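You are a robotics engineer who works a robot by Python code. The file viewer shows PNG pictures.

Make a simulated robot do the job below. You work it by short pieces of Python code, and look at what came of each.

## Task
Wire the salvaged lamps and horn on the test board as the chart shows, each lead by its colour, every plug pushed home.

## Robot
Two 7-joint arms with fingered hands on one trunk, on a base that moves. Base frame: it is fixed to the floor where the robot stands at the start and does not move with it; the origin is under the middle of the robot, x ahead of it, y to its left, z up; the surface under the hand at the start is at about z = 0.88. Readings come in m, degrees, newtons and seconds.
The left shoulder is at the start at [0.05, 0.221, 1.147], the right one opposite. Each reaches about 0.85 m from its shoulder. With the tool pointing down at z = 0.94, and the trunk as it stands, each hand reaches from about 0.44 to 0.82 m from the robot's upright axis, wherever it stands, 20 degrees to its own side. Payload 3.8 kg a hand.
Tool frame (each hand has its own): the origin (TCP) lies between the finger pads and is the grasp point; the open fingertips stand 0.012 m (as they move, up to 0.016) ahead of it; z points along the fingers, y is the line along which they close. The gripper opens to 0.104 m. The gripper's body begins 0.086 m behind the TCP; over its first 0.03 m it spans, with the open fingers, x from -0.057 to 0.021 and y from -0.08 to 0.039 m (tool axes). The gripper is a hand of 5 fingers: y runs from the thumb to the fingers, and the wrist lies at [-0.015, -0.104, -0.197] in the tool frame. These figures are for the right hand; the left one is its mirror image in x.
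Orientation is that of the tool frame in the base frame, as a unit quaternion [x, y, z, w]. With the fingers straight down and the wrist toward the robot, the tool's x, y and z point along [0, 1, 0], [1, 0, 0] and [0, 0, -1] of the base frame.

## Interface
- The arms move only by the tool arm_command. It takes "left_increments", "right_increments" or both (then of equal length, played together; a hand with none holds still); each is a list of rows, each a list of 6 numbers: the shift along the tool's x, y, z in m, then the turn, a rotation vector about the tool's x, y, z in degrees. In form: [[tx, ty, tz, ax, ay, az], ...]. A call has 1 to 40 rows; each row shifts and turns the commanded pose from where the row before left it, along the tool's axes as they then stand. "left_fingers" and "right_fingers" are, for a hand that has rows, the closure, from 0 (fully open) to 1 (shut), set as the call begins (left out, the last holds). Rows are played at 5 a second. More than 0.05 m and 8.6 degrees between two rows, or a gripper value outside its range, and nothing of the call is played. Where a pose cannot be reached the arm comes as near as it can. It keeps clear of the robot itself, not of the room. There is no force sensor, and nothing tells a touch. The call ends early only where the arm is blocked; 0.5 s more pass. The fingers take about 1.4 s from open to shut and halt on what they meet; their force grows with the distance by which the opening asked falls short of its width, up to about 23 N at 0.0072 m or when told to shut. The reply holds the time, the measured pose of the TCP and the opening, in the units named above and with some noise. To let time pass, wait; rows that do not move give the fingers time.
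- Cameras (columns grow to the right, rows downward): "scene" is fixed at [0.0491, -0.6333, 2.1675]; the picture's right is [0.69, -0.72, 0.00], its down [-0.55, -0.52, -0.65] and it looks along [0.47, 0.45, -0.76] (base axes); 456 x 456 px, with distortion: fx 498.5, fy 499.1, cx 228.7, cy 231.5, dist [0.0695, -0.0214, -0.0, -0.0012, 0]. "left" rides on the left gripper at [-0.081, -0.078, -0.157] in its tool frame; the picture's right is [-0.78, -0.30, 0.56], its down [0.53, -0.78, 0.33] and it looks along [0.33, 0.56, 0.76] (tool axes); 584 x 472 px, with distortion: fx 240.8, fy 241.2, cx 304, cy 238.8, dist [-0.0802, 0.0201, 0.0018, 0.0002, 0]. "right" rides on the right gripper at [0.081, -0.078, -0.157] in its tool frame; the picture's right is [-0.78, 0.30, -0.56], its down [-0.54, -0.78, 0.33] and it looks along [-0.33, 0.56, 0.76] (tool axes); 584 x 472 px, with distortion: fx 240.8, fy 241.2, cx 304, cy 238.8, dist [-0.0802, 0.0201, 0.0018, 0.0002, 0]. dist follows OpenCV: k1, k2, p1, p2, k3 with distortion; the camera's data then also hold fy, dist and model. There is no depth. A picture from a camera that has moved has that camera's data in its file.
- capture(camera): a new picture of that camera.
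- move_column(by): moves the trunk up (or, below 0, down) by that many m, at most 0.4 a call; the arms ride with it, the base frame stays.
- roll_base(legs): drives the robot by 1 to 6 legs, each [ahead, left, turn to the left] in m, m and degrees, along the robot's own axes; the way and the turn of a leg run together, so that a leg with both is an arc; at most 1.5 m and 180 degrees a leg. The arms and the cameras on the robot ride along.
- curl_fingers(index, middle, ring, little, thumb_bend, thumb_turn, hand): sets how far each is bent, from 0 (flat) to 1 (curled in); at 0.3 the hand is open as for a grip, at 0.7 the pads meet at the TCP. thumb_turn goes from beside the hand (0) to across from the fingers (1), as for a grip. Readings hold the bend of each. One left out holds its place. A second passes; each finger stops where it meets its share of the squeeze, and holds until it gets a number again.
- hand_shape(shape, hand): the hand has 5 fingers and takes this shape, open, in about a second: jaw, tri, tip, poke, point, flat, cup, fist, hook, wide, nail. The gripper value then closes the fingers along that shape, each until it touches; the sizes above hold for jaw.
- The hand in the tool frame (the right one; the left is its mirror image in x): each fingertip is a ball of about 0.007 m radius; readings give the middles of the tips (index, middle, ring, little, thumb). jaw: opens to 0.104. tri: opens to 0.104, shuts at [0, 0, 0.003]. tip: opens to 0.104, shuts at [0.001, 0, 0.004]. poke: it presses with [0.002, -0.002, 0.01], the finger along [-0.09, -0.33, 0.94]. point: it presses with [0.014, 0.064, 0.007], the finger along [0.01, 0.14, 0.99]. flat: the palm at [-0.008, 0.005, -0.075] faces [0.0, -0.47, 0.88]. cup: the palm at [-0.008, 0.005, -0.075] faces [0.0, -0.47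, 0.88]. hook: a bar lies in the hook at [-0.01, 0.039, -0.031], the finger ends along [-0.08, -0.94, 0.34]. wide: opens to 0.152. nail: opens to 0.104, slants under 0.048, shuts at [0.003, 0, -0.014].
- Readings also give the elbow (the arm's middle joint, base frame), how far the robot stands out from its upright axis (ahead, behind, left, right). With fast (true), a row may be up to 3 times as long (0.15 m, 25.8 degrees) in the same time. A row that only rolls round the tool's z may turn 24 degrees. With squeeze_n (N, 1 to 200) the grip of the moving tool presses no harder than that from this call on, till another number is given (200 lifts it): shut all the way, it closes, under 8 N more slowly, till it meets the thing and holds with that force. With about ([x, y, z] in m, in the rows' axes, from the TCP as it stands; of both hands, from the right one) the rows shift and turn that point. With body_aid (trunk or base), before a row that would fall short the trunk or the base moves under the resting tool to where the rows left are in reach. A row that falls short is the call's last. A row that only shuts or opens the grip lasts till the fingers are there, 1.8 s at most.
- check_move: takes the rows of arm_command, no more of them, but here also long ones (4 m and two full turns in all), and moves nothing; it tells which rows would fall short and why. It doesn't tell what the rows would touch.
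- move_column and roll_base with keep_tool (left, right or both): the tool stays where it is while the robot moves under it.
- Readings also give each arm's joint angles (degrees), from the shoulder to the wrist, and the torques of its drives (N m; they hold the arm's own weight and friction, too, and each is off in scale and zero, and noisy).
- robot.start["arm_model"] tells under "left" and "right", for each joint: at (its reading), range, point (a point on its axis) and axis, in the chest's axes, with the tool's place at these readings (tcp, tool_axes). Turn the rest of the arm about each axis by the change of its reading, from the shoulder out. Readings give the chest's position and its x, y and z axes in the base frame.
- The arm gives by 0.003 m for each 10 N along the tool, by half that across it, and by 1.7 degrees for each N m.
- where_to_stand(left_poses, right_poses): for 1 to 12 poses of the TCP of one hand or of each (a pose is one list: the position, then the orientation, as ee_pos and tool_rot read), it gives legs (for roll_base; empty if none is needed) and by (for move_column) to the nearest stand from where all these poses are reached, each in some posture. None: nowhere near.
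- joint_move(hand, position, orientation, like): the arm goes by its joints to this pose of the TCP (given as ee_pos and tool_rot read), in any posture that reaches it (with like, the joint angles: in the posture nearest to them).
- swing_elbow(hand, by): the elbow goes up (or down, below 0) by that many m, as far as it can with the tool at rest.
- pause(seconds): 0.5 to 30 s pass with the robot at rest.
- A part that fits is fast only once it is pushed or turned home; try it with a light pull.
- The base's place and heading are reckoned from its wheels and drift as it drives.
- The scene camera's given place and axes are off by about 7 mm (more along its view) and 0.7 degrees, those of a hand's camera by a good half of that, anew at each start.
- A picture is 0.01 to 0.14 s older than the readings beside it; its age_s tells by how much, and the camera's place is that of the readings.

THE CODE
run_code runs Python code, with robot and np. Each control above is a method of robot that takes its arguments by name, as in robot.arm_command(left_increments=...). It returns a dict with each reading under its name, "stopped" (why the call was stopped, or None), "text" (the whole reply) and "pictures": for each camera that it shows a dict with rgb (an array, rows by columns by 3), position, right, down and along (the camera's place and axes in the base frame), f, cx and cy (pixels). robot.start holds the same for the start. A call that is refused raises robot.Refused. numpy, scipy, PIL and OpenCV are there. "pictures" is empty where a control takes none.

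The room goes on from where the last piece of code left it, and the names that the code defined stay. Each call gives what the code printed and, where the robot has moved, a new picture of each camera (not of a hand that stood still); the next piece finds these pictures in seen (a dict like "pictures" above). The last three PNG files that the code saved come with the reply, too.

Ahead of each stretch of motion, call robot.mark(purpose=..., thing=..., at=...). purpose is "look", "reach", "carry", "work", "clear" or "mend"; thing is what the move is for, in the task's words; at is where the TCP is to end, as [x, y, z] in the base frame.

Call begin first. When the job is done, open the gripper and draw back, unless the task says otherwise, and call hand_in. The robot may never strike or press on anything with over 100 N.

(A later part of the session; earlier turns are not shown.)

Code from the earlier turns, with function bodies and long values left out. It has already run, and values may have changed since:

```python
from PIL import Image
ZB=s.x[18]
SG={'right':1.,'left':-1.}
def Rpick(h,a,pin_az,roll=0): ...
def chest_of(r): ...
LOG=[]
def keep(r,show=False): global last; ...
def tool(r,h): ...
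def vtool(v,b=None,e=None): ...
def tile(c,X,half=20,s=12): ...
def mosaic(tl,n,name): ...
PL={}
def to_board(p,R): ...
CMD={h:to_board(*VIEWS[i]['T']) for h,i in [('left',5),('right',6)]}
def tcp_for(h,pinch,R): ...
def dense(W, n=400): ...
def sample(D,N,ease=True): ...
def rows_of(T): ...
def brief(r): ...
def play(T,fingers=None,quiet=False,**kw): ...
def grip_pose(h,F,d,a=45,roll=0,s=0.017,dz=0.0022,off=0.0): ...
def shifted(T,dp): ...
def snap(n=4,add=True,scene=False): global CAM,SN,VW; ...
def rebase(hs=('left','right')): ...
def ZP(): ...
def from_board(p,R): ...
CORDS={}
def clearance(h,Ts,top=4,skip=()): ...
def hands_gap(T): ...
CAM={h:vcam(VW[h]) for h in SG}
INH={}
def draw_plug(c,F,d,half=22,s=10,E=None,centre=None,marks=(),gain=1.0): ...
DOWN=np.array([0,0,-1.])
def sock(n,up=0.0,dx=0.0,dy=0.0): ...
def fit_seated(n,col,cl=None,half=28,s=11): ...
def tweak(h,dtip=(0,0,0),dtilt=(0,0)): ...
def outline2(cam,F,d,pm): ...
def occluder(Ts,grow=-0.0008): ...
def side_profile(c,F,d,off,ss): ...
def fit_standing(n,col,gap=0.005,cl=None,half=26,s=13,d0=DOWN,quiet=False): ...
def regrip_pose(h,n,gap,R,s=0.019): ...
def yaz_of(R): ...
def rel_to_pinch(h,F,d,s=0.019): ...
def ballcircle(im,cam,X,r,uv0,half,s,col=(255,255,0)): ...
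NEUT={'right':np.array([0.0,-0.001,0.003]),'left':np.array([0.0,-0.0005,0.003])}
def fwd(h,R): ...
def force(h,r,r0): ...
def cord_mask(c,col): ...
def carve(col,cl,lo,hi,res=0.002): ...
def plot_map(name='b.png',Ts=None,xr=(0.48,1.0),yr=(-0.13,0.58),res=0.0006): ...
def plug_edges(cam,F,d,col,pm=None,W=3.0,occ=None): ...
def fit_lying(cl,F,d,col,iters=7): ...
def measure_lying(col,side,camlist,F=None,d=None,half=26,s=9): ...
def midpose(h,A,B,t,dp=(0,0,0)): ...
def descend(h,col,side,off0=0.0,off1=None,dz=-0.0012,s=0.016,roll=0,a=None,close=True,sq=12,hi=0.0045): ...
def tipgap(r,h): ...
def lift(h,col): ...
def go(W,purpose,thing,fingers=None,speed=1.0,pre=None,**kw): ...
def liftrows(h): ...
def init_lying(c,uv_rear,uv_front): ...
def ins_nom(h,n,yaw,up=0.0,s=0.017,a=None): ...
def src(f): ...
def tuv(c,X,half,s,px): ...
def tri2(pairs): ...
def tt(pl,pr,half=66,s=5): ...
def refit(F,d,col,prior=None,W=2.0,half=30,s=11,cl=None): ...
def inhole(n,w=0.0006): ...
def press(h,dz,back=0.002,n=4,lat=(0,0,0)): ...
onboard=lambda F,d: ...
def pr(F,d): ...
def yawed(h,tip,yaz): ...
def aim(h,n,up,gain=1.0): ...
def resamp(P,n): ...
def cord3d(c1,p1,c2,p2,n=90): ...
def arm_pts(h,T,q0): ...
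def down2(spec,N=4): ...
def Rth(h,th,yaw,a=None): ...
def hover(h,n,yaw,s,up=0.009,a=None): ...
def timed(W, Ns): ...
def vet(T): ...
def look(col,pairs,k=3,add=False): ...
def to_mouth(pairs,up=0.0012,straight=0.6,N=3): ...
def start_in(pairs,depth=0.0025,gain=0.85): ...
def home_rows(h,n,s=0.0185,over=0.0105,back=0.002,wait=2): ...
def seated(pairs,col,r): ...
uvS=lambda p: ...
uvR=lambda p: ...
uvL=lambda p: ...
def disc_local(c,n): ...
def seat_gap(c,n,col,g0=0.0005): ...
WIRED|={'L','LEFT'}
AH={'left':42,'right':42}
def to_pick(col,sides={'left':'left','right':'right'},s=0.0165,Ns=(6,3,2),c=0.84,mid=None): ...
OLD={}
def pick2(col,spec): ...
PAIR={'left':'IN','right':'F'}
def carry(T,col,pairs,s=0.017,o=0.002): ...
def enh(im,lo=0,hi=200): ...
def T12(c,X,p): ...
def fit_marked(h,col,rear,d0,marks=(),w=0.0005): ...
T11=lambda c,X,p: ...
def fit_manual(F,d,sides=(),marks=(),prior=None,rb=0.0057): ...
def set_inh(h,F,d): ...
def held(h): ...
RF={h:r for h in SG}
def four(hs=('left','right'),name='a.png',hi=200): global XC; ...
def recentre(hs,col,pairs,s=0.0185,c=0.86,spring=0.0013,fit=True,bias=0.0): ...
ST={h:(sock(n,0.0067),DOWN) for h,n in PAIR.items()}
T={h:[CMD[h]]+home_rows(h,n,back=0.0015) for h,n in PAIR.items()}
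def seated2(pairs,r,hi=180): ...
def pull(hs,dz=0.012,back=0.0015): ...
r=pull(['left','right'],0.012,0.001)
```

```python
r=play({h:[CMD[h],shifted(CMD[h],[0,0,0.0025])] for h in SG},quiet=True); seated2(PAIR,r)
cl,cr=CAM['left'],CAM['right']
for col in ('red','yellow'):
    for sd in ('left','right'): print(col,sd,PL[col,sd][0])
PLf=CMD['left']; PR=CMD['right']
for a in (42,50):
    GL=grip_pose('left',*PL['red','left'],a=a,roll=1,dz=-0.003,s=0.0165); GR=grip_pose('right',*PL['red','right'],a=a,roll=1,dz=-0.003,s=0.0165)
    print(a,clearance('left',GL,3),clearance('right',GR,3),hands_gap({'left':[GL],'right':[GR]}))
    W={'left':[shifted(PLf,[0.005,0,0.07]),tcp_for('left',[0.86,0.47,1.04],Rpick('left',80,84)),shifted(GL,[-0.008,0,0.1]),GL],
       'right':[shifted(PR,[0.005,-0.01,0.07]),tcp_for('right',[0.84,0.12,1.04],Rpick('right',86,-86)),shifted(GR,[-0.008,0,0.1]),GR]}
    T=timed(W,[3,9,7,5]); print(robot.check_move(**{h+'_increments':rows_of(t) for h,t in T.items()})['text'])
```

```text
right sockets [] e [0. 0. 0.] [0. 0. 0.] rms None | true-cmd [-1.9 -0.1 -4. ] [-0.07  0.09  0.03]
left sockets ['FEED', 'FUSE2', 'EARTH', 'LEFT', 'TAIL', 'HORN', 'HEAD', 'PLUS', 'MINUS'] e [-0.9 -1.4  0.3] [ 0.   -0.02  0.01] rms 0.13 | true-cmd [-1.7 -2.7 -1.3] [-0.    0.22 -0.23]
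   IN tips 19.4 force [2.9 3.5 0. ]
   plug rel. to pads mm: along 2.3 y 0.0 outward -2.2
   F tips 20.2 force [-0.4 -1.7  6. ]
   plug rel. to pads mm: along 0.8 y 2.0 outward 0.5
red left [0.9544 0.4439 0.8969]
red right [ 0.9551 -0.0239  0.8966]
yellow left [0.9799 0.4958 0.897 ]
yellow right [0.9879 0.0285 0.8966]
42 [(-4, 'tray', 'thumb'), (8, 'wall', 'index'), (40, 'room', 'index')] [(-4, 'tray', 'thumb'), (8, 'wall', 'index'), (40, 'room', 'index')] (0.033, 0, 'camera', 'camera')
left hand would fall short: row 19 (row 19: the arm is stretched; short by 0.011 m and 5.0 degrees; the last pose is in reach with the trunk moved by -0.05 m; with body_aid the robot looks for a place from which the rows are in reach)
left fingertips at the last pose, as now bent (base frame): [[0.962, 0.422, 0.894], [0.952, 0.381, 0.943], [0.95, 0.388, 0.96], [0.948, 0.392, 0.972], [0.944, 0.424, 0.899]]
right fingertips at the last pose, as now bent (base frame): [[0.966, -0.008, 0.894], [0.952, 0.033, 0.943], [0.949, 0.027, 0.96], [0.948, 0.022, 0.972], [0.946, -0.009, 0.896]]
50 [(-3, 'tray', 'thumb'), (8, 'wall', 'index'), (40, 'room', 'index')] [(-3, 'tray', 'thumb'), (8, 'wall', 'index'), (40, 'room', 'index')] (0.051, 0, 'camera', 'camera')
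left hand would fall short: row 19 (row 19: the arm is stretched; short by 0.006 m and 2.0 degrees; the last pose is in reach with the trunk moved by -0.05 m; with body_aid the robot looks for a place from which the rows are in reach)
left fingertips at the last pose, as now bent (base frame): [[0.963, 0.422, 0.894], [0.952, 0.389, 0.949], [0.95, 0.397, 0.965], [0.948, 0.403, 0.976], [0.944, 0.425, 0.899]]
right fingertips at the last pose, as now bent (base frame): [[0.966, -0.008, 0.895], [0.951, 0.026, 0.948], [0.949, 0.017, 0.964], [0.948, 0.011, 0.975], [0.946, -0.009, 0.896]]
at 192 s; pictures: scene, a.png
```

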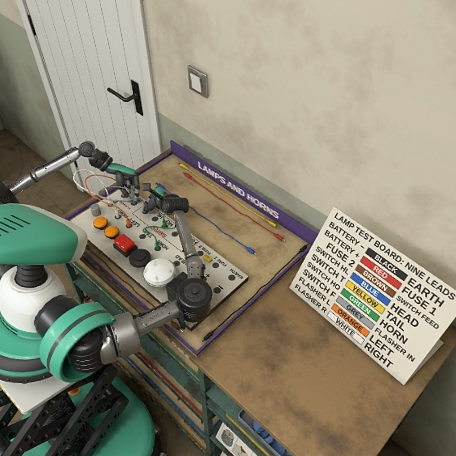

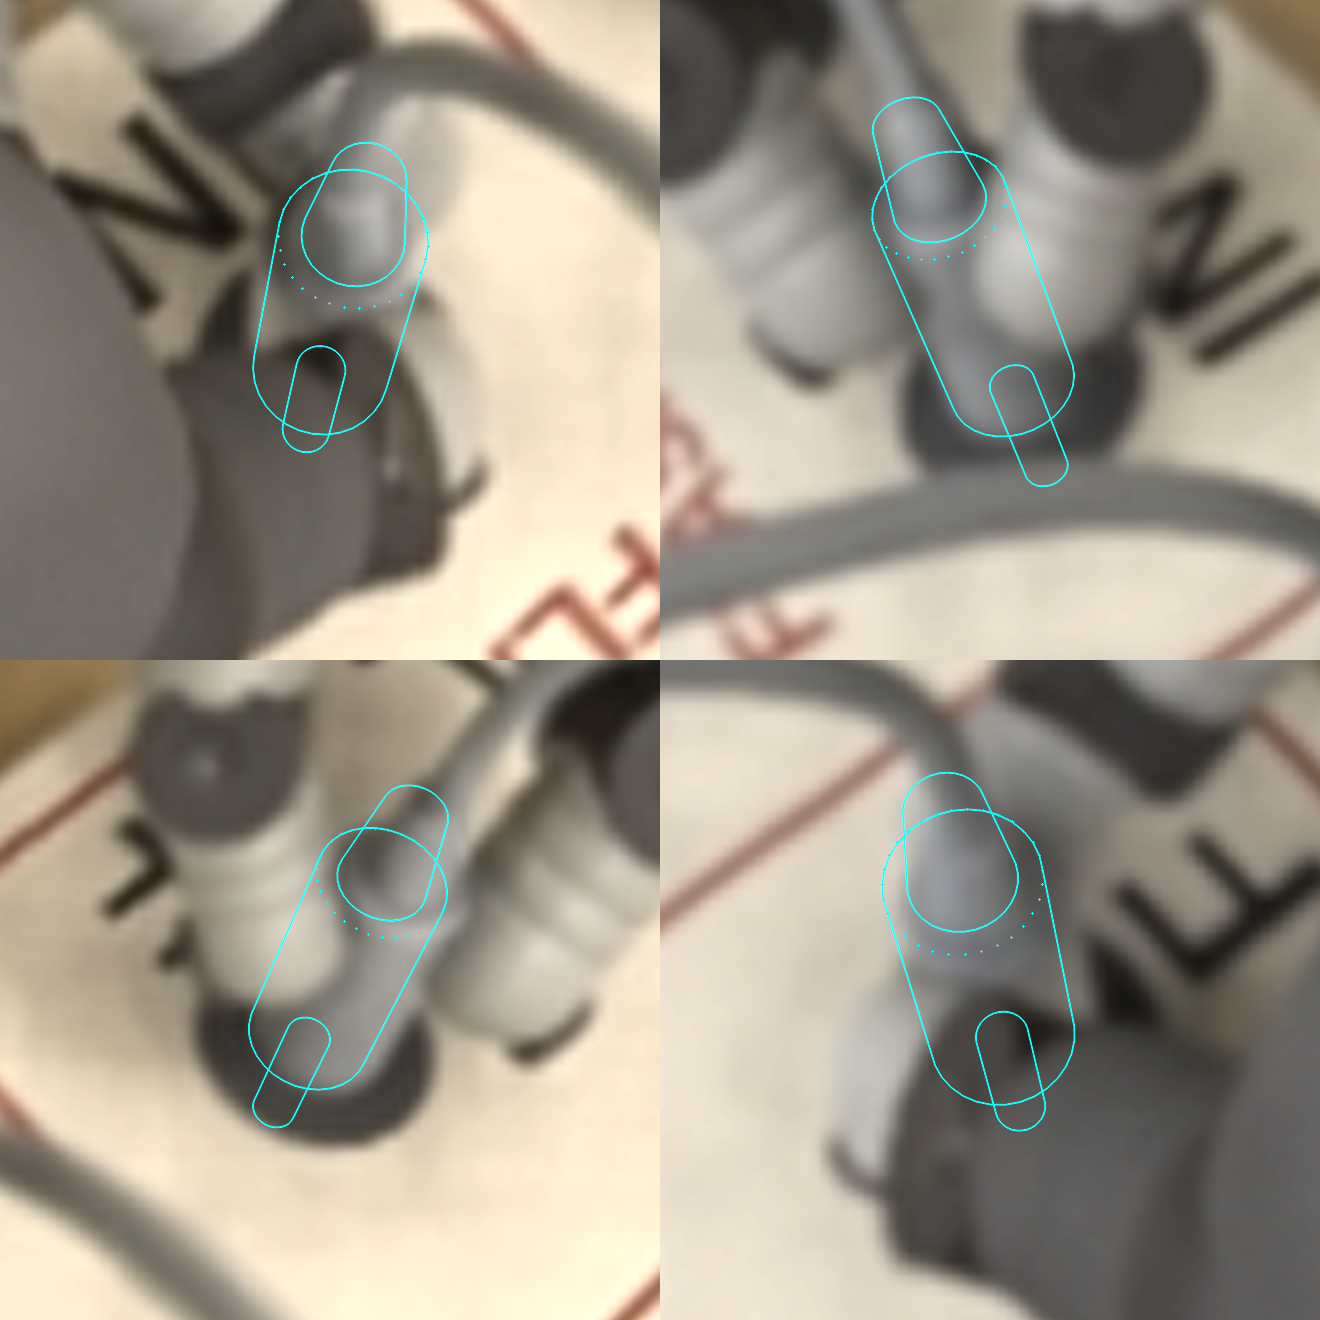

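```python
WIRED|={'IN','F'}
def skew_pose(h,F,d,skew,a=None,roll=1,s=0.0165,dz=-0.001,off=0.0):
    a=AH[h] if a is None else a; az=np.degrees(np.arctan2(d[1],d[0]))+SG[h]*skew; R=Rpick(h,a,az,roll)
    P=F-d*s+R[:,1]*off; P[2]=ZB-0.0148+dz; return tcp_for(h,P,R)
rr=LOG[-1]; cp,cR=chest_of(rr)
for sk in (8,12,16):
    GL=skew_pose('left',*PL['red','left'],sk,a=43,dz=-0.003); GR=skew_pose('right',*PL['red','right'],sk*0.6,a=43,dz=-0.003)
    print(sk,clearance('left',GL,3),clearance('right',GR,3),hands_gap({'left':[GL],'right':[GR]}))
    for h,G,q0 in (('left',GL,[107,5,-94,43,37,-83,26]),('right',GR,[118,13,-118,51,-124,75,-148])):
        P,q=arm_pts(h,G,np.radians(q0)); print('  ',h,P[3].round(3),P[5].round(3),np.degrees(q).round())
    W={'left':[shifted(PLf,[0.005,0,0.07]),tcp_for('left',[0.86,0.47,1.04],Rpick('left',80,80)),shifted(GL,[-0.008,0,0.1]),GL],
       'right':[shifted(PR,[0.005,-0.01,0.07]),tcp_for('right',[0.84,0.12,1.04],Rpick('right',86,-82)),shifted(GR,[-0.008,0,0.1]),GR]}
    T=timed(W,[3,9,7,5]); print(robot.check_move(**{h+'_increments':rows_of(t) for h,t in T.items()})['text'].split('\n')[0])
```

```text
8 [(-4, 'tray', 'thumb'), (12, 'wall', 'index'), (44, 'room', 'index')] [(-4, 'tray', 'thumb'), (11, 'wall', 'index'), (43, 'room', 'index')] (0.056, 0, 'camera', 'camera')
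   left [0.537 0.449 1.052] [0.832 0.302 1.041] [105.   2. -94.  34.  37. -70.  20.]
   right [ 0.536 -0.011  1.087] [0.836 0.116 1.041] [ 114.   12. -117.   44. -124.   64. -154.]
every row is in reach
12 [(-4, 'tray', 'thumb'), (15, 'wall', 'index'), (47, 'room', 'index')] [(-4, 'tray', 'thumb'), (12, 'wall', 'index'), (44, 'room', 'index')] (0.068, 0, 'camera', 'camera')
   left [0.537 0.474 1.053] [0.823 0.311 1.041] [105.   7. -94.  42.  37. -69.  19.]
   right [ 0.534 -0.022  1.091] [0.831 0.111 1.041] [ 115.   14. -117.   48. -125.   63. -154.]
every row is in reach
16 [(-4, 'tray', 'thumb'), (17, 'wall', 'index'), (49, 'room', 'index')] [(-4, 'tray', 'thumb'), (14, 'wall', 'index'), (46, 'room', 'index')] (0.082, 0, 'camera', 'camera')
   left [0.536 0.494 1.054] [0.816 0.321 1.041] [105.  11. -94.  48.  37. -68.  18.]
   right [ 0.531 -0.032  1.095] [0.826 0.106 1.041] [ 116.   16. -118.   51. -125.   61. -154.]
every row is in reach
at 192 s; pictures: scene
```

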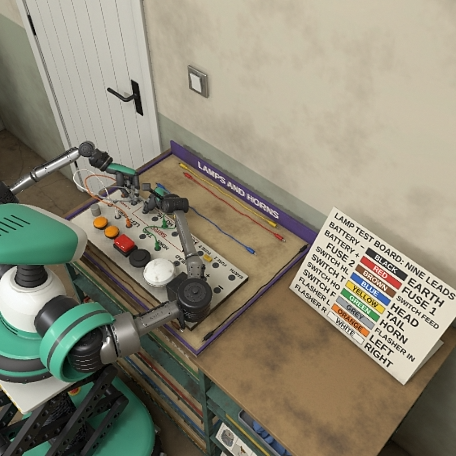

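```python
AH={'left':43,'right':43}; INH.clear(); SK={'left':10,'right':6}
def backoff(h,extra=(0,0,0)):
    P=CMD[h]; b=-fwd(h,P[1]); return [shifted(P,[0,0,-0.001]),shifted(P,b*0.012+[0,0,0.008]),shifted(P,b*0.030+np.array(extra)+[0,0,0.042])]
GL=skew_pose('left',*PL['red','left'],10); GR=skew_pose('right',*PL['red','right'],6)
W={'left':backoff('left',(0.008,0,0))+[tcp_for('left',[0.86,0.47,1.04],Rpick('left',82,78))],
   'right':backoff('right')+[tcp_for('right',[0.85,0.14,1.04],Rpick('right',88,-78))]}
for h,G in (('left',GL),('right',GR)): W[h]+=[shifted(G,[-0.014,0,0.105]),shifted(G,[-0.002,0,0.05]),shifted(G,[0,0,0.022])]
T=timed(W,[2,2,3,9,7,3,2])
if vet(T):
    robot.mark(purpose='reach',thing='red lead plugs',at=[float(x) for x in from_board(*GL)[0]])
    r=play(T,{'left':0.86,'right':0.85}); snap(scene=True); tl=[]
    for h in ('left','right'): OLD['red',h]=PL['red',h]; tl+=measure_lying('red',h,[CAM[h]],half=40,s=8)
    mosaic(tl,2,'a.png'); Image.fromarray(tile(CAM['scene'],np.array([0.70,0.33,0.95]),90,5)).save('c.png')
```

```text
left max step 0.021 5.6 [(-7, 'cord orange', 'thumb', 2), (-1, 'plug IN', 'thumb', 0), (11, 'plug L', 'ring', 0), (13, 'board', 'index', 0)]
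right max step 0.035 6.5 [(-1, 'plug F', 'thumb', 0), (3, 'cord green', 'wrist', 0), (11, 'wall', 'index', 26), (14, 'board', 'index', 0)]
hands (0.035, 0, 'index', 'index')
in reach
t 199.3 stopped None chest [0.2063, 0.246, 1.0651]
right pos [ 0.9571 -0.0024  0.9222] err mm [0.8 1.2 0.5] deg 0.19 open 0.0179 q [115, 14, -113, 45, -126, 65, -157] elbow [0.53, -0.01, 1.1] tips [-0.0006, 0.0152, 0.0045] [-0.0005, -0.0155, 0.003]
left pos [0.9544 0.4237 0.9229] err mm [-1.4  0.3  1.2] deg 0.16 open 0.0158 q [105, 5, -88, 38, 33, -72, 16] elbow [0.54, 0.46, 1.06] tips [0.0006, 0.0146, 0.0041] [0.0002, -0.0149, 0.0028]
right sockets [] e [0. 0. 0.] [0. 0. 0.] rms None | true-cmd [ 0.9  1.4 -0.1] [ 0.09 -0.01  0.15]
left sockets [] e [0. 0. 0.] [0. 0. 0.] rms None | true-cmd [-1.  0.  1.] [-0.06  0.12 -0.01]
red left [0.9542 0.4438 0.8971] az 89.1 moved [-0.2 -0.1  0.1] [40] [0.26 0.47 0.15 0.71 0.25] 0.14
red right [ 0.9563 -0.0249  0.8971] az -89.5 moved [ 1.3 -1.   0.4] [40] [0.25 0.5  0.15 0.65 0.24] 0.17
at 199 s; pictures: scene, right, left, a.png, c.png
```

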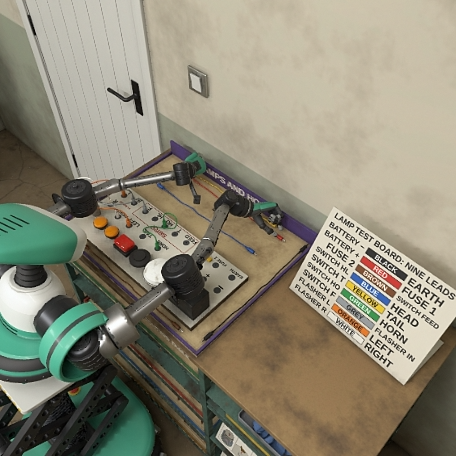

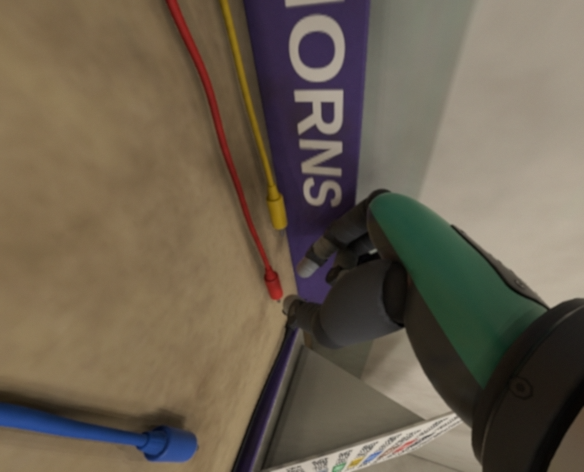

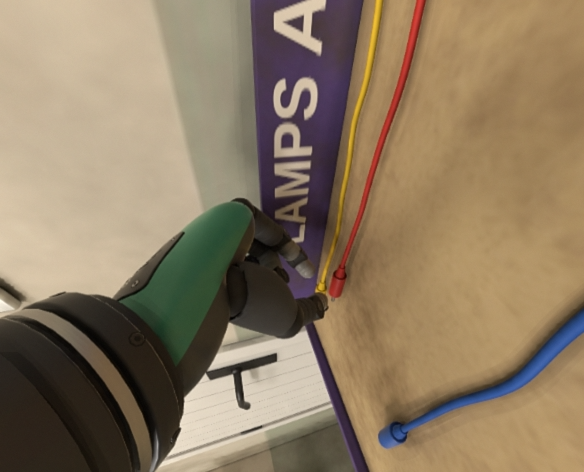

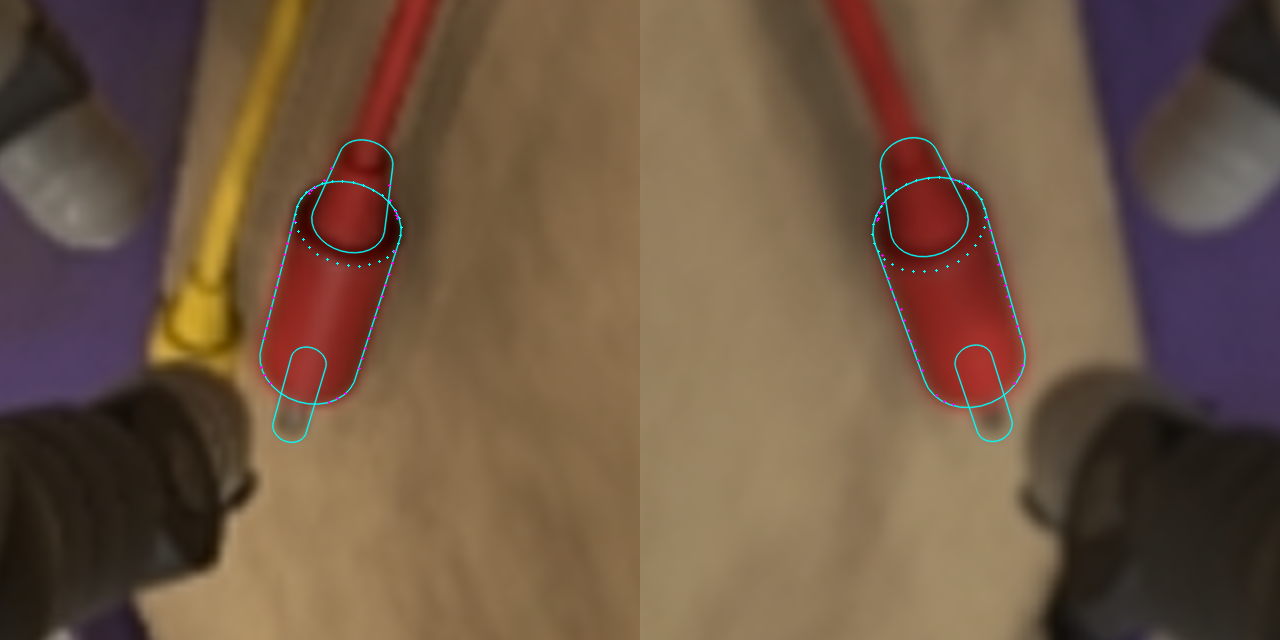

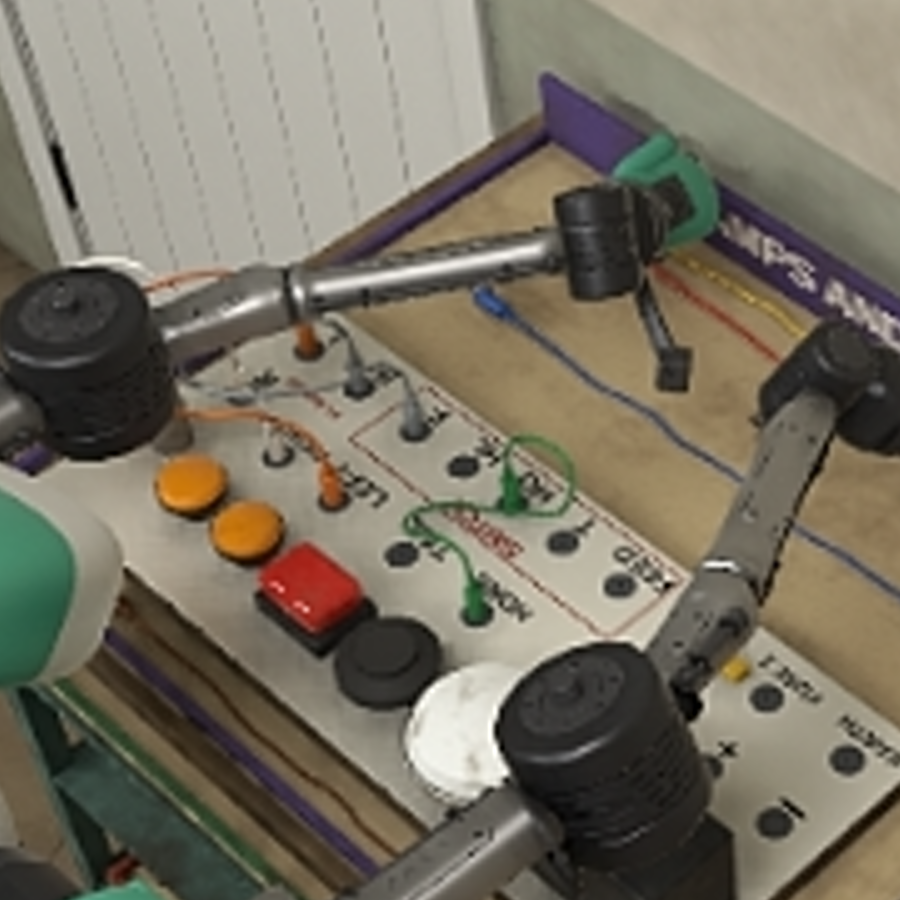

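```python
def down2(spec,N=4):
    rebase(list(spec)); T={}; G={}
    for h,(col,side,s,dz,off) in spec.items():
        G[h]=skew_pose(h,*PL[col,side],SK.get(h,0),dz=dz,s=s,off=off); T[h]=sample(dense([CMD[h],shifted(G[h],[0,0,0.012]),G[h]]),N)
    r0=LOG[-1]; r=play(T,quiet=True)
    for h in spec:
        p,R=to_board(*tool(r,h)); print(h,'down: err',((p-G[h][0])*1e3).round(1),'tips',r[h+'_fingertips'][0],r[h+'_fingertips'][4],'force',force(h,r,r0)[0],'elbow',np.round(r[h+'_elbow'],3))
    return r
PL['red','right']=(np.array([0.9558,-0.0244,ZP()]),PL['red','right'][1])
r=pick2('red',{'left':('red','left',0.016,-0.0033,-0.0003),'right':('red','right',0.016,-0.0033,0.0003)})
```

```text
left down: err [-0.8 -1.7  3.1] tips [0.0006, 0.0146, 0.0041] [0.001, -0.0141, 0.0031] force [-1.   0.6 -5.1] elbow [0.536 0.471 1.043]
right down: err [-2.1 -0.2  2.3] tips [0.0003, 0.0157, 0.0039] [-0.001, -0.0148, 0.0027] force [-1.8 -0.8 -3.5] elbow [ 0.534 -0.015  1.086]
closed {'left': 21.5, 'right': 21.4}
lifted {'left': 21.2, 'right': 23.2}
right sockets [] e [0. 0. 0.] [0. 0. 0.] rms None | true-cmd [ 0.  -0.6  0.6] [-0.28  0.12  0.01]
left sockets [] e [0. 0. 0.] [0. 0. 0.] rms None | true-cmd [-0.4 -0.3 -0.2] [ 0.17 -0.18 -0.14]
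at 203 s; pictures: scene, right, left, a.png
```

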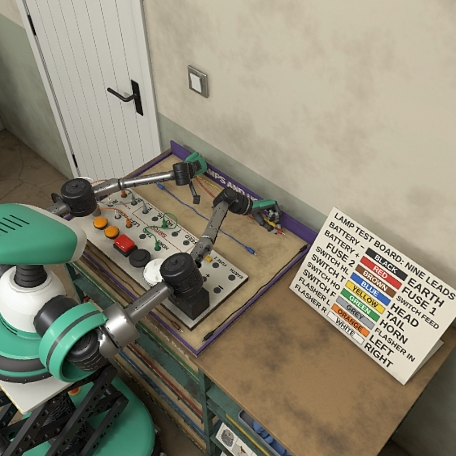

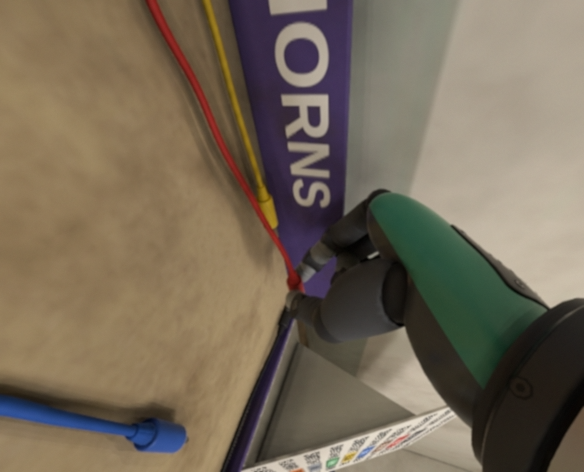

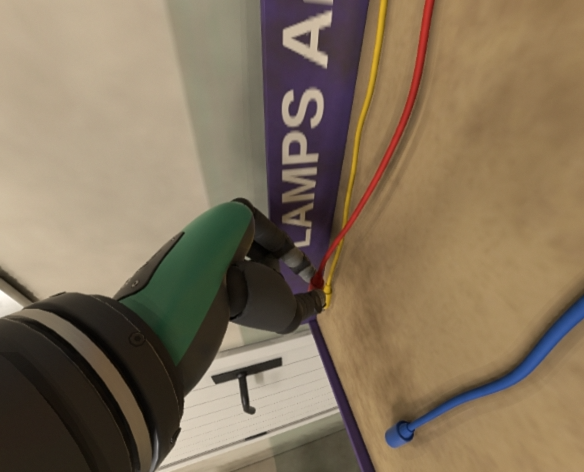

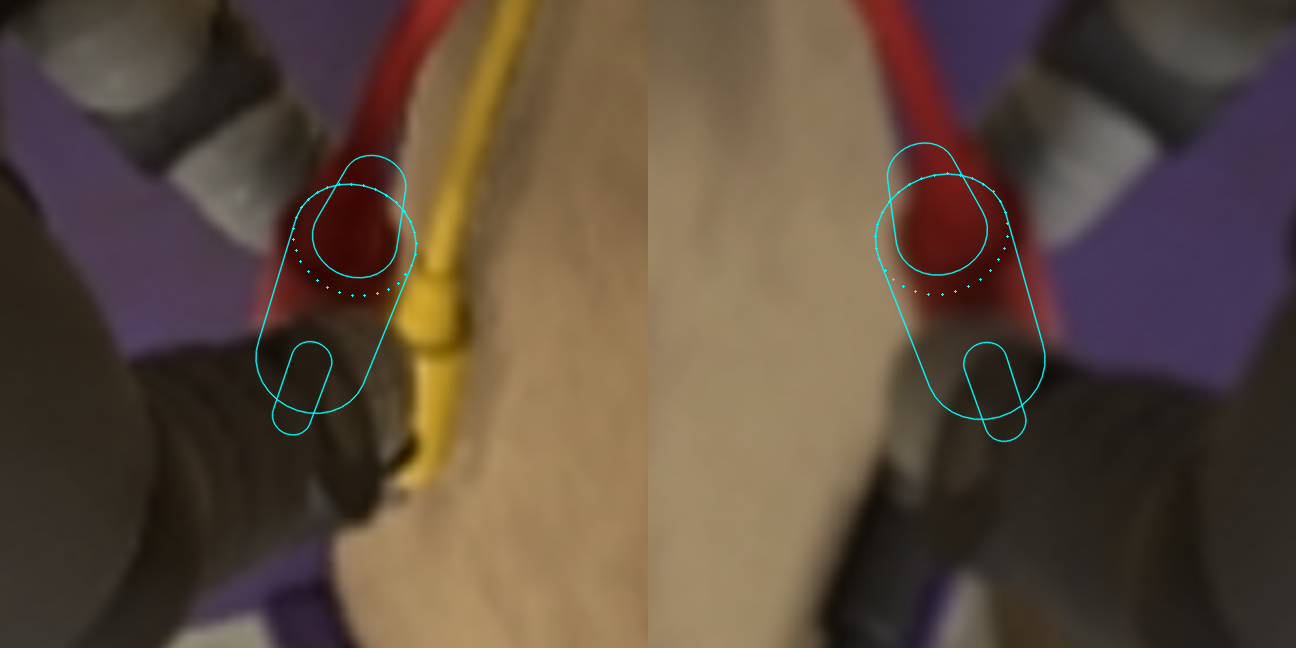

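```python
CORDS['grey']=resamp([(0.716,0.4516,0.95),(0.712,0.455,0.968),(0.69,0.465,0.982),(0.65,0.48,0.99),(0.60,0.49,0.99),(0.57,0.47,0.99),(0.58,0.44,0.99),(0.63,0.425,0.99),(0.68,0.405,0.982),(0.711,0.394,0.968),(0.716,0.3916,0.95)],70)
rr=LOG[-1]; cp,cR=chest_of(rr)
for h,n in (('left','PLUS'),('right','FUSE1')):
    for yaw in (0,10,20,30,40,50):
        H=shifted(hover(h,n,yaw,0.0165),[0,0,-0.022]); P,q=arm_pts(h,H,np.radians([100,50,-75,105,110,-50,20] if h=='left' else [106,25,-89,110,-121,42,-77]))
        print(h,yaw,clearance(h,H,4),P[3].round(2),np.degrees(q).round())
for yl,yr in ((10,25),(20,25),(20,35),(30,35)):
    print(yl,yr,hands_gap({'left':[hover('left','PLUS',yl,0.0165)],'right':[hover('right','FUSE1',yr,0.0165)]}))
```

```text
left 0 [(11, 'board', 'index'), (18, 'battery', 'thumb'), (19, 'headlamp', 'palm'), (27, 'fuse', 'ring')] [0.53 0.52 1.06] [105.  16. -88. 108.  45. -60. 120.]
left 10 [(11, 'board', 'index'), (19, 'fuse', 'little'), (26, 'battery', 'thumb'), (27, 'headlamp', 'thumb')] [0.53 0.53 1.07] [107.  18. -90. 105.  54. -48. 107.]
left 20 [(9, 'cord green', 'wrist'), (10, 'fuse', 'little'), (11, 'board', 'index'), (31, 'tray', 'index')] [0.53 0.54 1.07] [108.  19. -92. 101.  68. -39.  88.]
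left 30 [(-6, 'cord green', 'wrist'), (4, 'fuse', 'little'), (11, 'board', 'index'), (31, 'tray', 'index')] [0.53 0.53 1.06] [106.  18. -89.  94.  86. -37.  63.]
left 40 [(-7, 'cord green', 'wrist'), (2, 'fuse', 'little'), (11, 'board', 'index'), (31, 'tray', 'index')] [0.53 0.52 1.04] [101.  16. -84.  86. 101. -42.  39.]
left 50 [(1, 'cord green', 'wrist'), (3, 'fuse', 'little'), (11, 'board', 'index'), (31, 'tray', 'index')] [0.53 0.49 1.03] [ 98.  11. -80.  76. 111. -51.  20.]
right 0 [(11, 'board', 'index'), (18, 'fuse', 'thumb'), (31, 'tray', 'index'), (39, 'battery', 'wrist')] [ 0.32 -0.26  1.06] [ 108.   80.  -92.  113.  -77.   38. -137.]
right 10 [(11, 'board', 'index'), (18, 'fuse', 'index'), (31, 'tray', 'index'), (58, 'battery', 'wrist')] [ 0.34 -0.25  1.06] [ 106.   77.  -89.  106.  -62.   43. -158.]
right 20 [(11, 'board', 'index'), (15, 'fuse', 'index'), (31, 'tray', 'index'), (79, 'battery', 'wrist')] [ 0.36 -0.24  1.05] [ 100.   72.  -83.   98.  -53.   52. -172.]
right 30 [(11, 'board', 'index'), (13, 'fuse', 'index'), (31, 'tray', 'index'), (93, 'chart', 'palm')] [ 0.41 -0.19  0.93] [  60.   49.  -22.   89.  -78.   82. -172.]
right 40 [(11, 'board', 'index'), (11, 'fuse', 'index'), (31, 'tray', 'index'), (84, 'chart', 'palm')] [ 0.44 -0.08  0.86] [  53.   20.   10.   82. -105.  114. -172.]
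right 50 [(9, 'fuse', 'index'), (11, 'board', 'index'), (31, 'tray', 'index'), (78, 'chart', 'wrist')] [ 0.44 -0.11  0.88] [  55.   27.   -0.   80.  -92.  112. -172.]
10 25 (0.017, 0, 'index', 'thumb')
20 25 (0.013, 0, 'index', 'thumb')
20 35 (0.017, 0, 'index', 'thumb')
30 35 (0.013, 0, 'index', 'thumb')
at 203 s; pictures: none, as the robot has not moved
```

```python
PAIR={'left':'PLUS','right':'FUSE1'}
HL_=shifted(hover('left','PLUS',7,0.017),fwd('left',Rth('left',90,7))*0.001); HR_=shifted(hover('right','FUSE1',6,0.017),fwd('right',Rth('right',90,6))*0.001)
W={'left':[tcp_for('left',[0.935,0.385,0.975],Rth('left',33,10)),tcp_for('left',[0.85,0.255,1.03],Rth('left',66,9)),tcp_for('left',[0.672,0.07,1.02],Rth('left',88,7)),HL_],
   'right':[tcp_for('right',[0.937,0.018,0.975],Rth('right',33,6)),tcp_for('right',[0.875,0.01,1.02],Rth('right',66,6)),tcp_for('right',[0.74,0.015,1.02],Rth('right',88,6)),HR_]}
T=timed(W,[5,5,8,5]); r=carry(T,'red',PAIR,o=0.002)
Image.fromarray(tile(CAM['scene'],np.array([0.66,0.10,0.97]),75,6)).save('c.png')
```

```text
left max step 0.039 6.6 [(21, 'wall', 'index', 0), (23, 'battery', 'thumb', 21), (33, 'board', 'index', 21), (34, 'cord green', 'palm', 20)]
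right max step 0.023 6.6 [(17, 'wall', 'index', 0), (30, 'fuse', 'index', 21), (33, 'board', 'index', 21), (41, 'tray', 'index', 0)]
hands (0.011, 23, 'index', 'thumb')
in reach
clock: 209.0
left_ee_pos: [0.6595, 0.0465, 0.9674]
left_tool_rot: [0.705, 0.611, -0.257, 0.253]
left_opening: 0.0038
left_shape: tip
left_bend: [0.65, 0.99, 1.0, 1.0, 0.68, 1.0]
left_fingertips: [[-0.0008, 0.0091, 0.0052], [0.0089, -0.0028, -0.0559], [0.025, -0.006, -0.0636], [0.0356, -0.006, -0.068], [-0.0007, -0.0108, 0.0033]]
left_joint angles: [88.9, 13.5, -68.0, 106.5, 44.5, -67.6, 95.0]
left_joint torques: [12.93, -0.86, 7.85, 1.29, -0.63, 0.74, -0.02]
left_elbow: [0.5269, 0.5088, 0.9841]
right_ee_pos: [0.7161, 0.0435, 0.9588]
right_tool_rot: [0.626, 0.69, 0.243, -0.27]
right_opening: 0.0097
right_shape: tip
right_bend: [0.67, 0.99, 1.0, 1.0, 0.66, 1.0]
right_fingertips: [[0.0025, 0.0098, 0.0037], [-0.0083, -0.0027, -0.056], [-0.0252, -0.005, -0.0634], [-0.0373, -0.0073, -0.0693], [0.0007, -0.0121, 0.0016]]
right_joint angles: [100.7, 78.3, -79.0, 109.6, -70.1, 45.7, -145.7]
right_joint torques: [9.05, -0.61, 8.88, -0.21, 0.34, -1.07, -0.02]
right_elbow: [0.3357, -0.2592, 1.0513]
left joints allow a turn about the tool's z of: [50.0, -120.0]
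right joints allow a turn about the tool's z of: [160.0, -10.0]
trunk travel left (down, up): [-0.143, 0.314]
robot x, y, heading: [0.1652, 0.246, 0.5]
stands out: [0.602, 0.369, 0.341, 0.568]
chest position: [0.207, 0.2461, 1.063]
chest axes: [[0.9673, 0.0035, -0.2536], [-0.0036, 1.0, 0.0004], [0.2536, 0.0005, 0.9673]]
stopped in row 23 (left hand): the arm was blocked; the commanded pose is now the measured one
t 209.0 stopped stopped in row 23 (left hand): the arm was blocked; the commanded pose is now the measured one chest [0.207, 0.2461, 1.063]
right pos [0.7166 0.0463 0.9588] err mm [-2.6  0.1  3.6] deg 0.53 open 0.0097 q [101, 78, -79, 110, -70, 46, -146] elbow [0.34, -0.26, 1.05] tips [0.0025, 0.0098, 0.0037] [0.0007, -0.0121, 0.0016]
left pos [0.66   0.0492 0.9674] err mm [ 5.8  2.9 12.2] deg 2.57 open 0.0038 q [89, 14, -68, 106, 44, -68, 95] elbow [0.53, 0.51, 0.98] tips [-0.0008, 0.0091, 0.0052] [-0.0007, -0.0108, 0.0033]
{'left': 20.0, 'right': 22.1}
right sockets ['PLUS', 'MINUS'] e [ 0.4 -0.1 -0.5] [ 0.   -0.02  0.06] rms 0.01 | true-cmd [-1.5  0.2  2.3] [-0.42  0.11 -0.33]
left sockets ['EARTH', 'MINUS'] e [-1.  -0.4 -0. ] [-0.01  0.04  0.02] rms 0.02 | true-cmd [ 4.6  3.  12.5] [ 0.53 -2.49 -0.03]
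left red tip [0.6567 0.0423 0.9327] tilt xy deg [-1.2 -1.2] | in hand: s 17.8 y 1.3 n -3.1 piv -2.2 yaw -3.5 | n [30, 54] sd [0.1 0.1 0.2 0.3 0.3] rms 0.27
    left PLUS tip - hole mm [ 5.1  1.1 20.6] tilt [-1.2 -1.2]
right red tip [0.7166 0.0562 0.9251] tilt xy deg [1.5 7.5] | in hand: s 15.5 y 0.7 n 2.4 piv 7.8 yaw 2.4 | n [35, 0] sd [1.5 1.  2.5 1.7 3.1] rms 0.36
    right FUSE1 tip - hole mm [-0.   4.8 13.1] tilt [1.5 7.5]
at 209 s; pictures: scene, right, left, a.png, c.png
```

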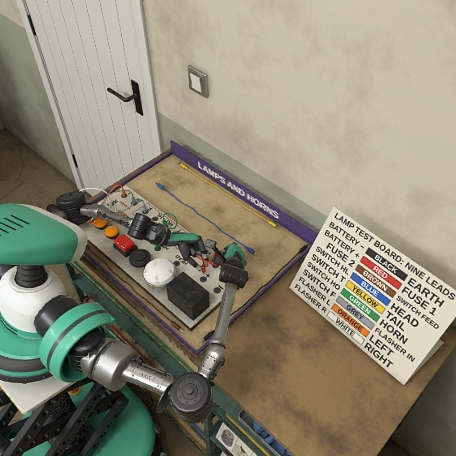

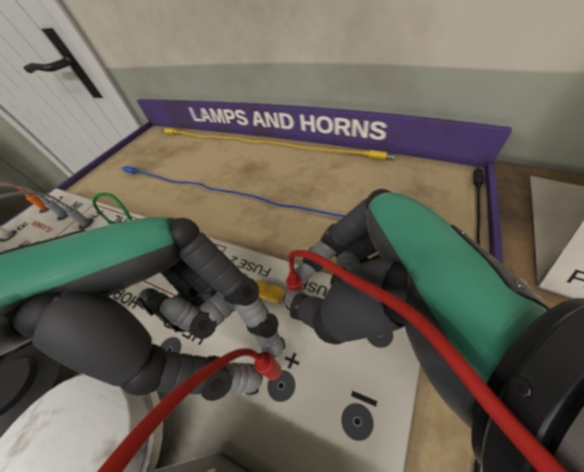

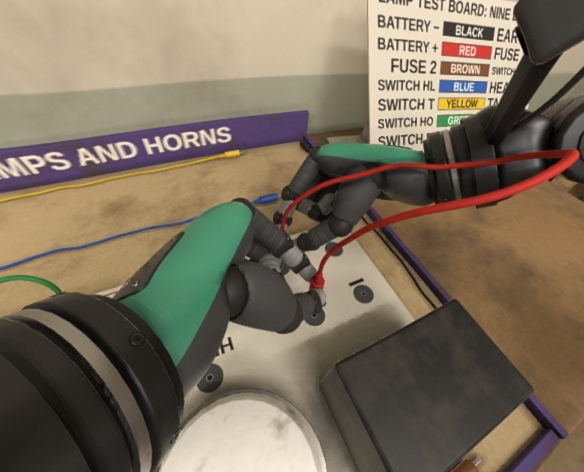

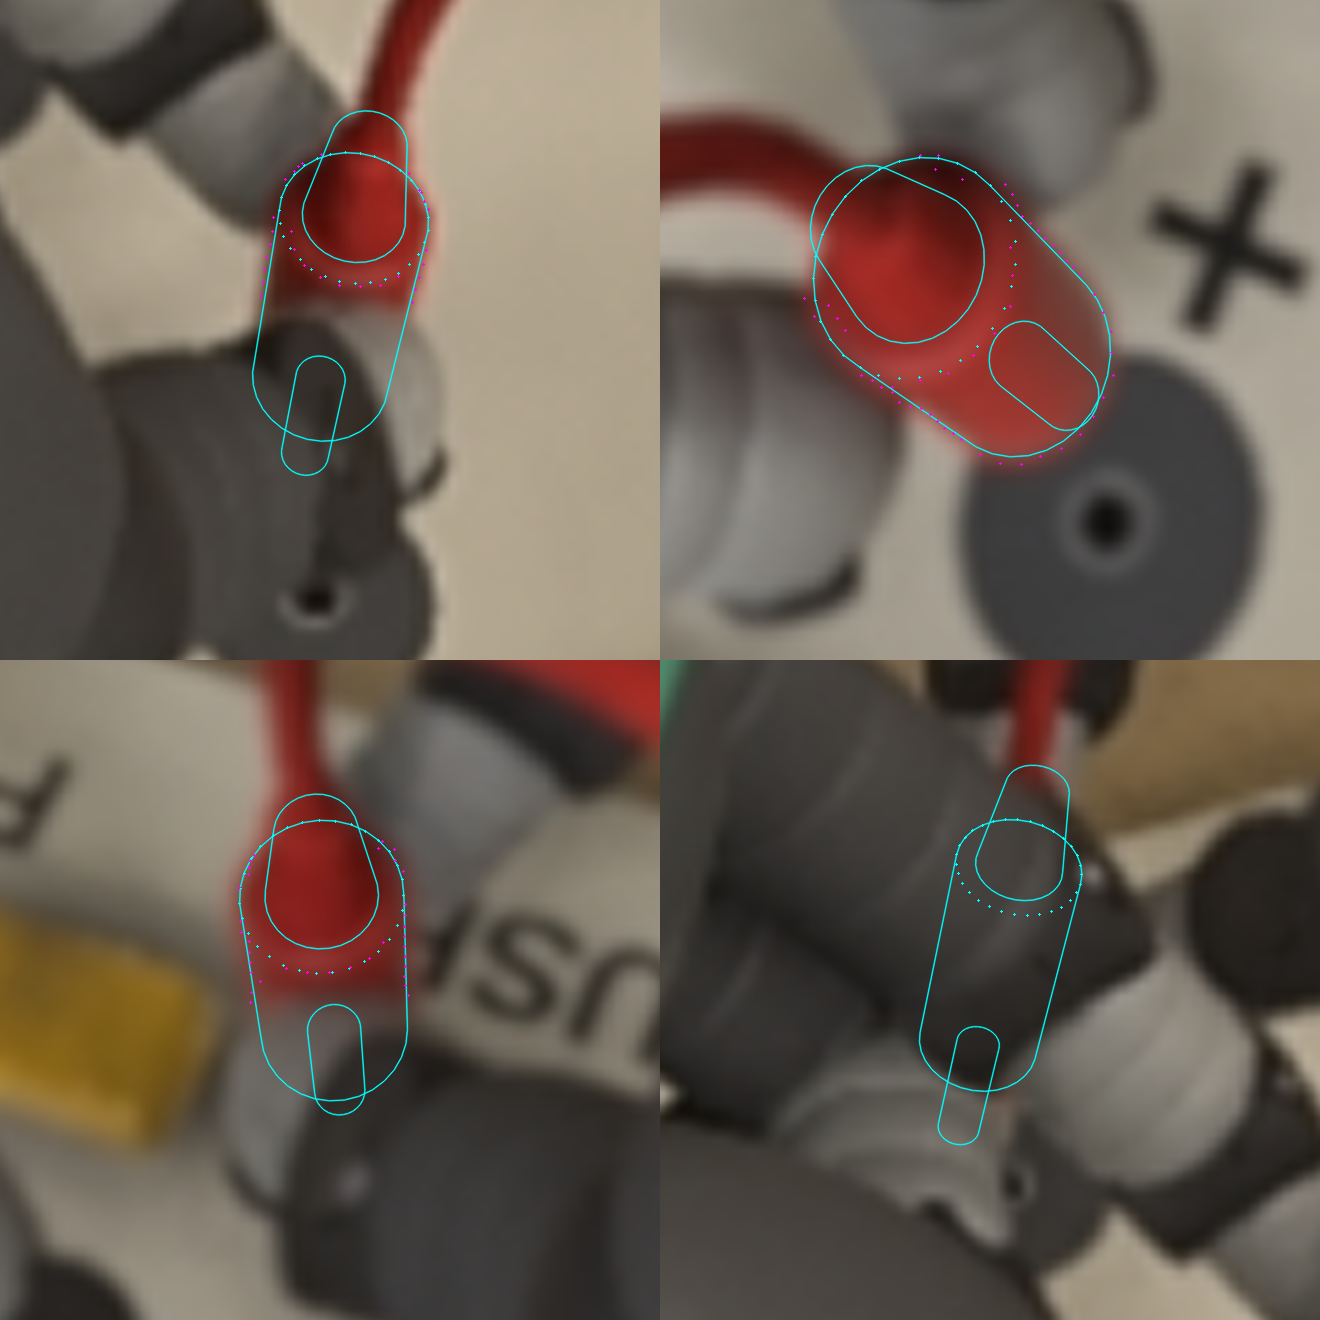

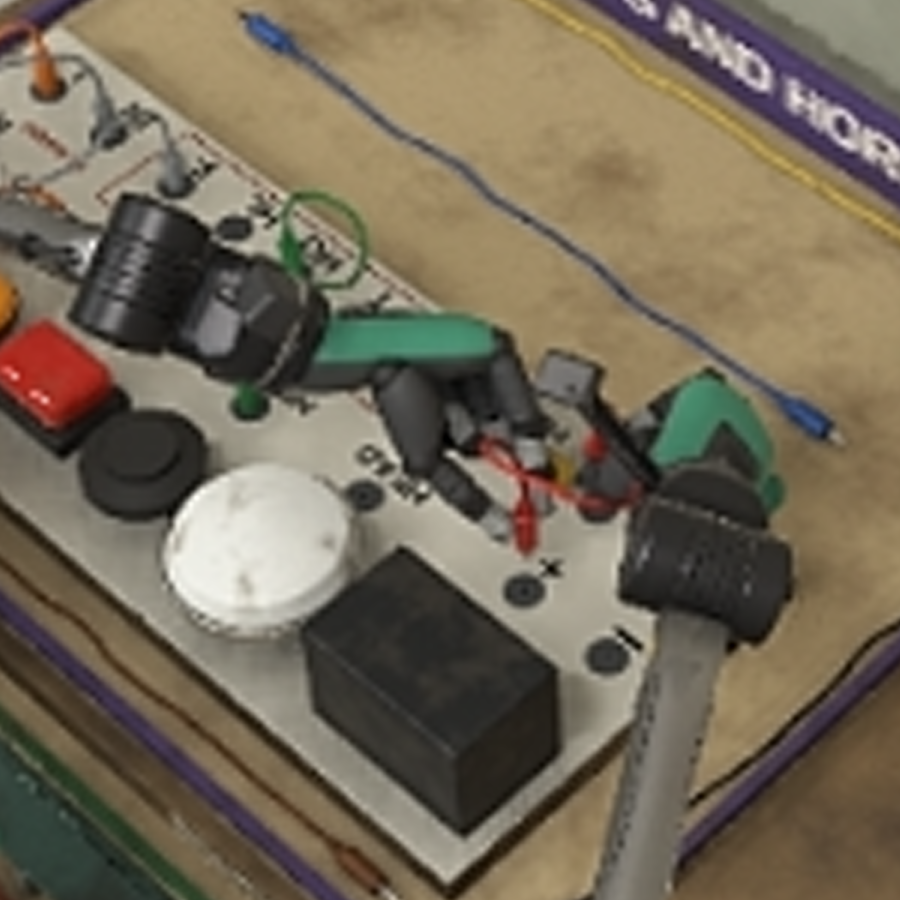

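```python
rebase(); cs=CAM['scene']
X=np.array([0.56,0.47,0.96]); Image.fromarray(tile(cs,X,45,10)).save('c.png')
for r_ in LOG[-4:]: print(r_['clock'],r_['left_joint torques'],r_['left_elbow'],r_['left_joint angles'])
```

```text
200.6 [14.53, 0.46, 3.76, 0.12, 0.04, -0.1, 0.16] [0.536, 0.4708, 1.0431] [102.6, 6.1, -88.4, 40.9, 31.4, -70.2, 18.0]
201.7 [13.62, 0.74, 3.59, -0.04, 0.46, -0.66, 0.14] [0.536, 0.4708, 1.0431] [102.6, 6.2, -88.4, 41.0, 31.2, -70.1, 18.1]
203.0 [18.74, -0.5, 4.33, 0.42, -0.85, 0.26, 0.08] [0.5369, 0.464, 1.0593] [104.9, 5.2, -86.6, 40.2, 32.4, -72.3, 15.4]
209.0 [12.93, -0.86, 7.85, 1.29, -0.63, 0.74, -0.02] [0.5269, 0.5088, 0.9841] [88.9, 13.5, -68.0, 106.5, 44.5, -67.6, 95.0]
at 209 s; pictures: c.png
```

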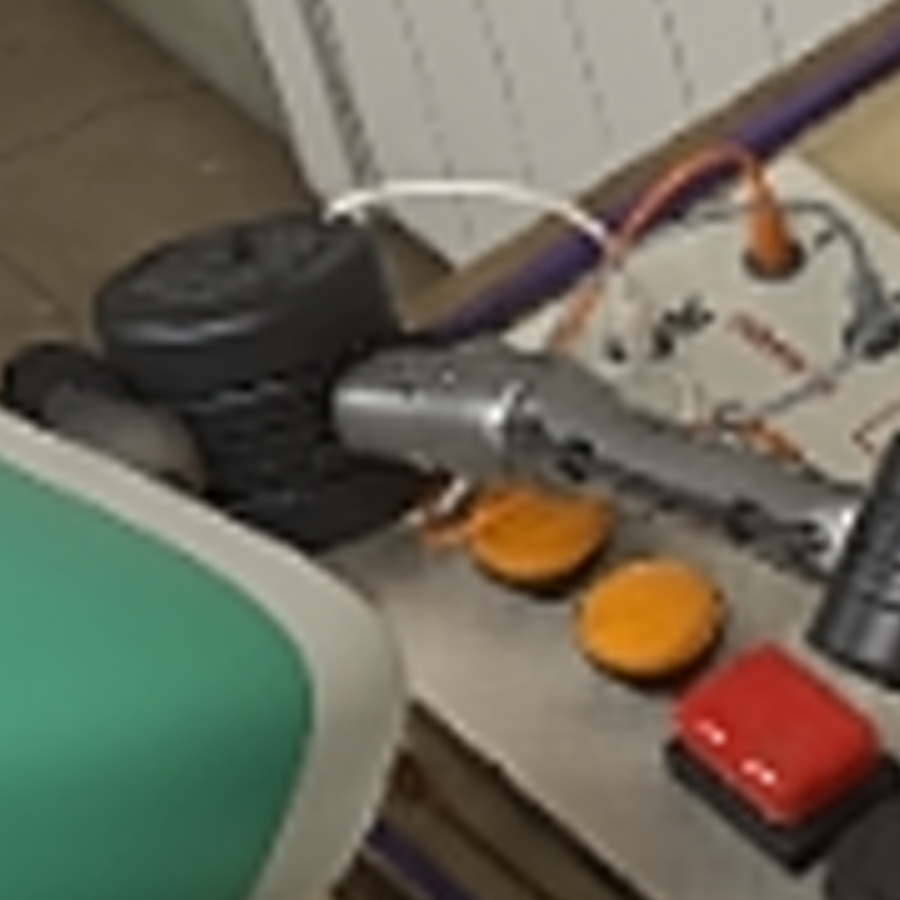

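```python
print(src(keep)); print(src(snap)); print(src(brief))
robot.mark(purpose='mend',thing='left elbow off the test board',at=[float(v) for v in CMD['left'][:3,3]])
r=robot.swing_elbow(hand='left',by=0.10)
keep(r)
print(r['text'][:2500])
```

```text
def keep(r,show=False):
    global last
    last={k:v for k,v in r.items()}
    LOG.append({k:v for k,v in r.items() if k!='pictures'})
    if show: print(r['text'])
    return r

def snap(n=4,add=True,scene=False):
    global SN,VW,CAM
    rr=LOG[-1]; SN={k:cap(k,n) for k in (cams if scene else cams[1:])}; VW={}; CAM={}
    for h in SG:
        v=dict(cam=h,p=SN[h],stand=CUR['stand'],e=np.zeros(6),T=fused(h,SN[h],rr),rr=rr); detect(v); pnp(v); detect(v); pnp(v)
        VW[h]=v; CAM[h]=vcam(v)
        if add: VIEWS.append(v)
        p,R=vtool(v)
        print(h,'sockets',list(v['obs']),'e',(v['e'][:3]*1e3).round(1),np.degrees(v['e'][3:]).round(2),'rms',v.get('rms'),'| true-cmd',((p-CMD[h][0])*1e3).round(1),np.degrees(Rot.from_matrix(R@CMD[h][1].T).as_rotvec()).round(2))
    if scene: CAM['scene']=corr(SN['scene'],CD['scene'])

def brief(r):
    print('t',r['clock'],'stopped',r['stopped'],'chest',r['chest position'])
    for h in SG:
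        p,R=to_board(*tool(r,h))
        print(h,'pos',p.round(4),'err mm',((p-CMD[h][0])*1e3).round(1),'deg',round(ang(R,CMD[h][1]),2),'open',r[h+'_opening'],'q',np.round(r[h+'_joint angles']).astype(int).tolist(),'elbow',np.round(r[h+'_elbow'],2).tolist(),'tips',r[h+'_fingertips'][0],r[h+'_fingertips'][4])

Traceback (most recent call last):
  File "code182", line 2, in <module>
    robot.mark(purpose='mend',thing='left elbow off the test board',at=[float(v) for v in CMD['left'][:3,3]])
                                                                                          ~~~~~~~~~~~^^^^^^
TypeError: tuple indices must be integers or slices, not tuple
at 209 s; pictures: none, as the robot has not moved
```

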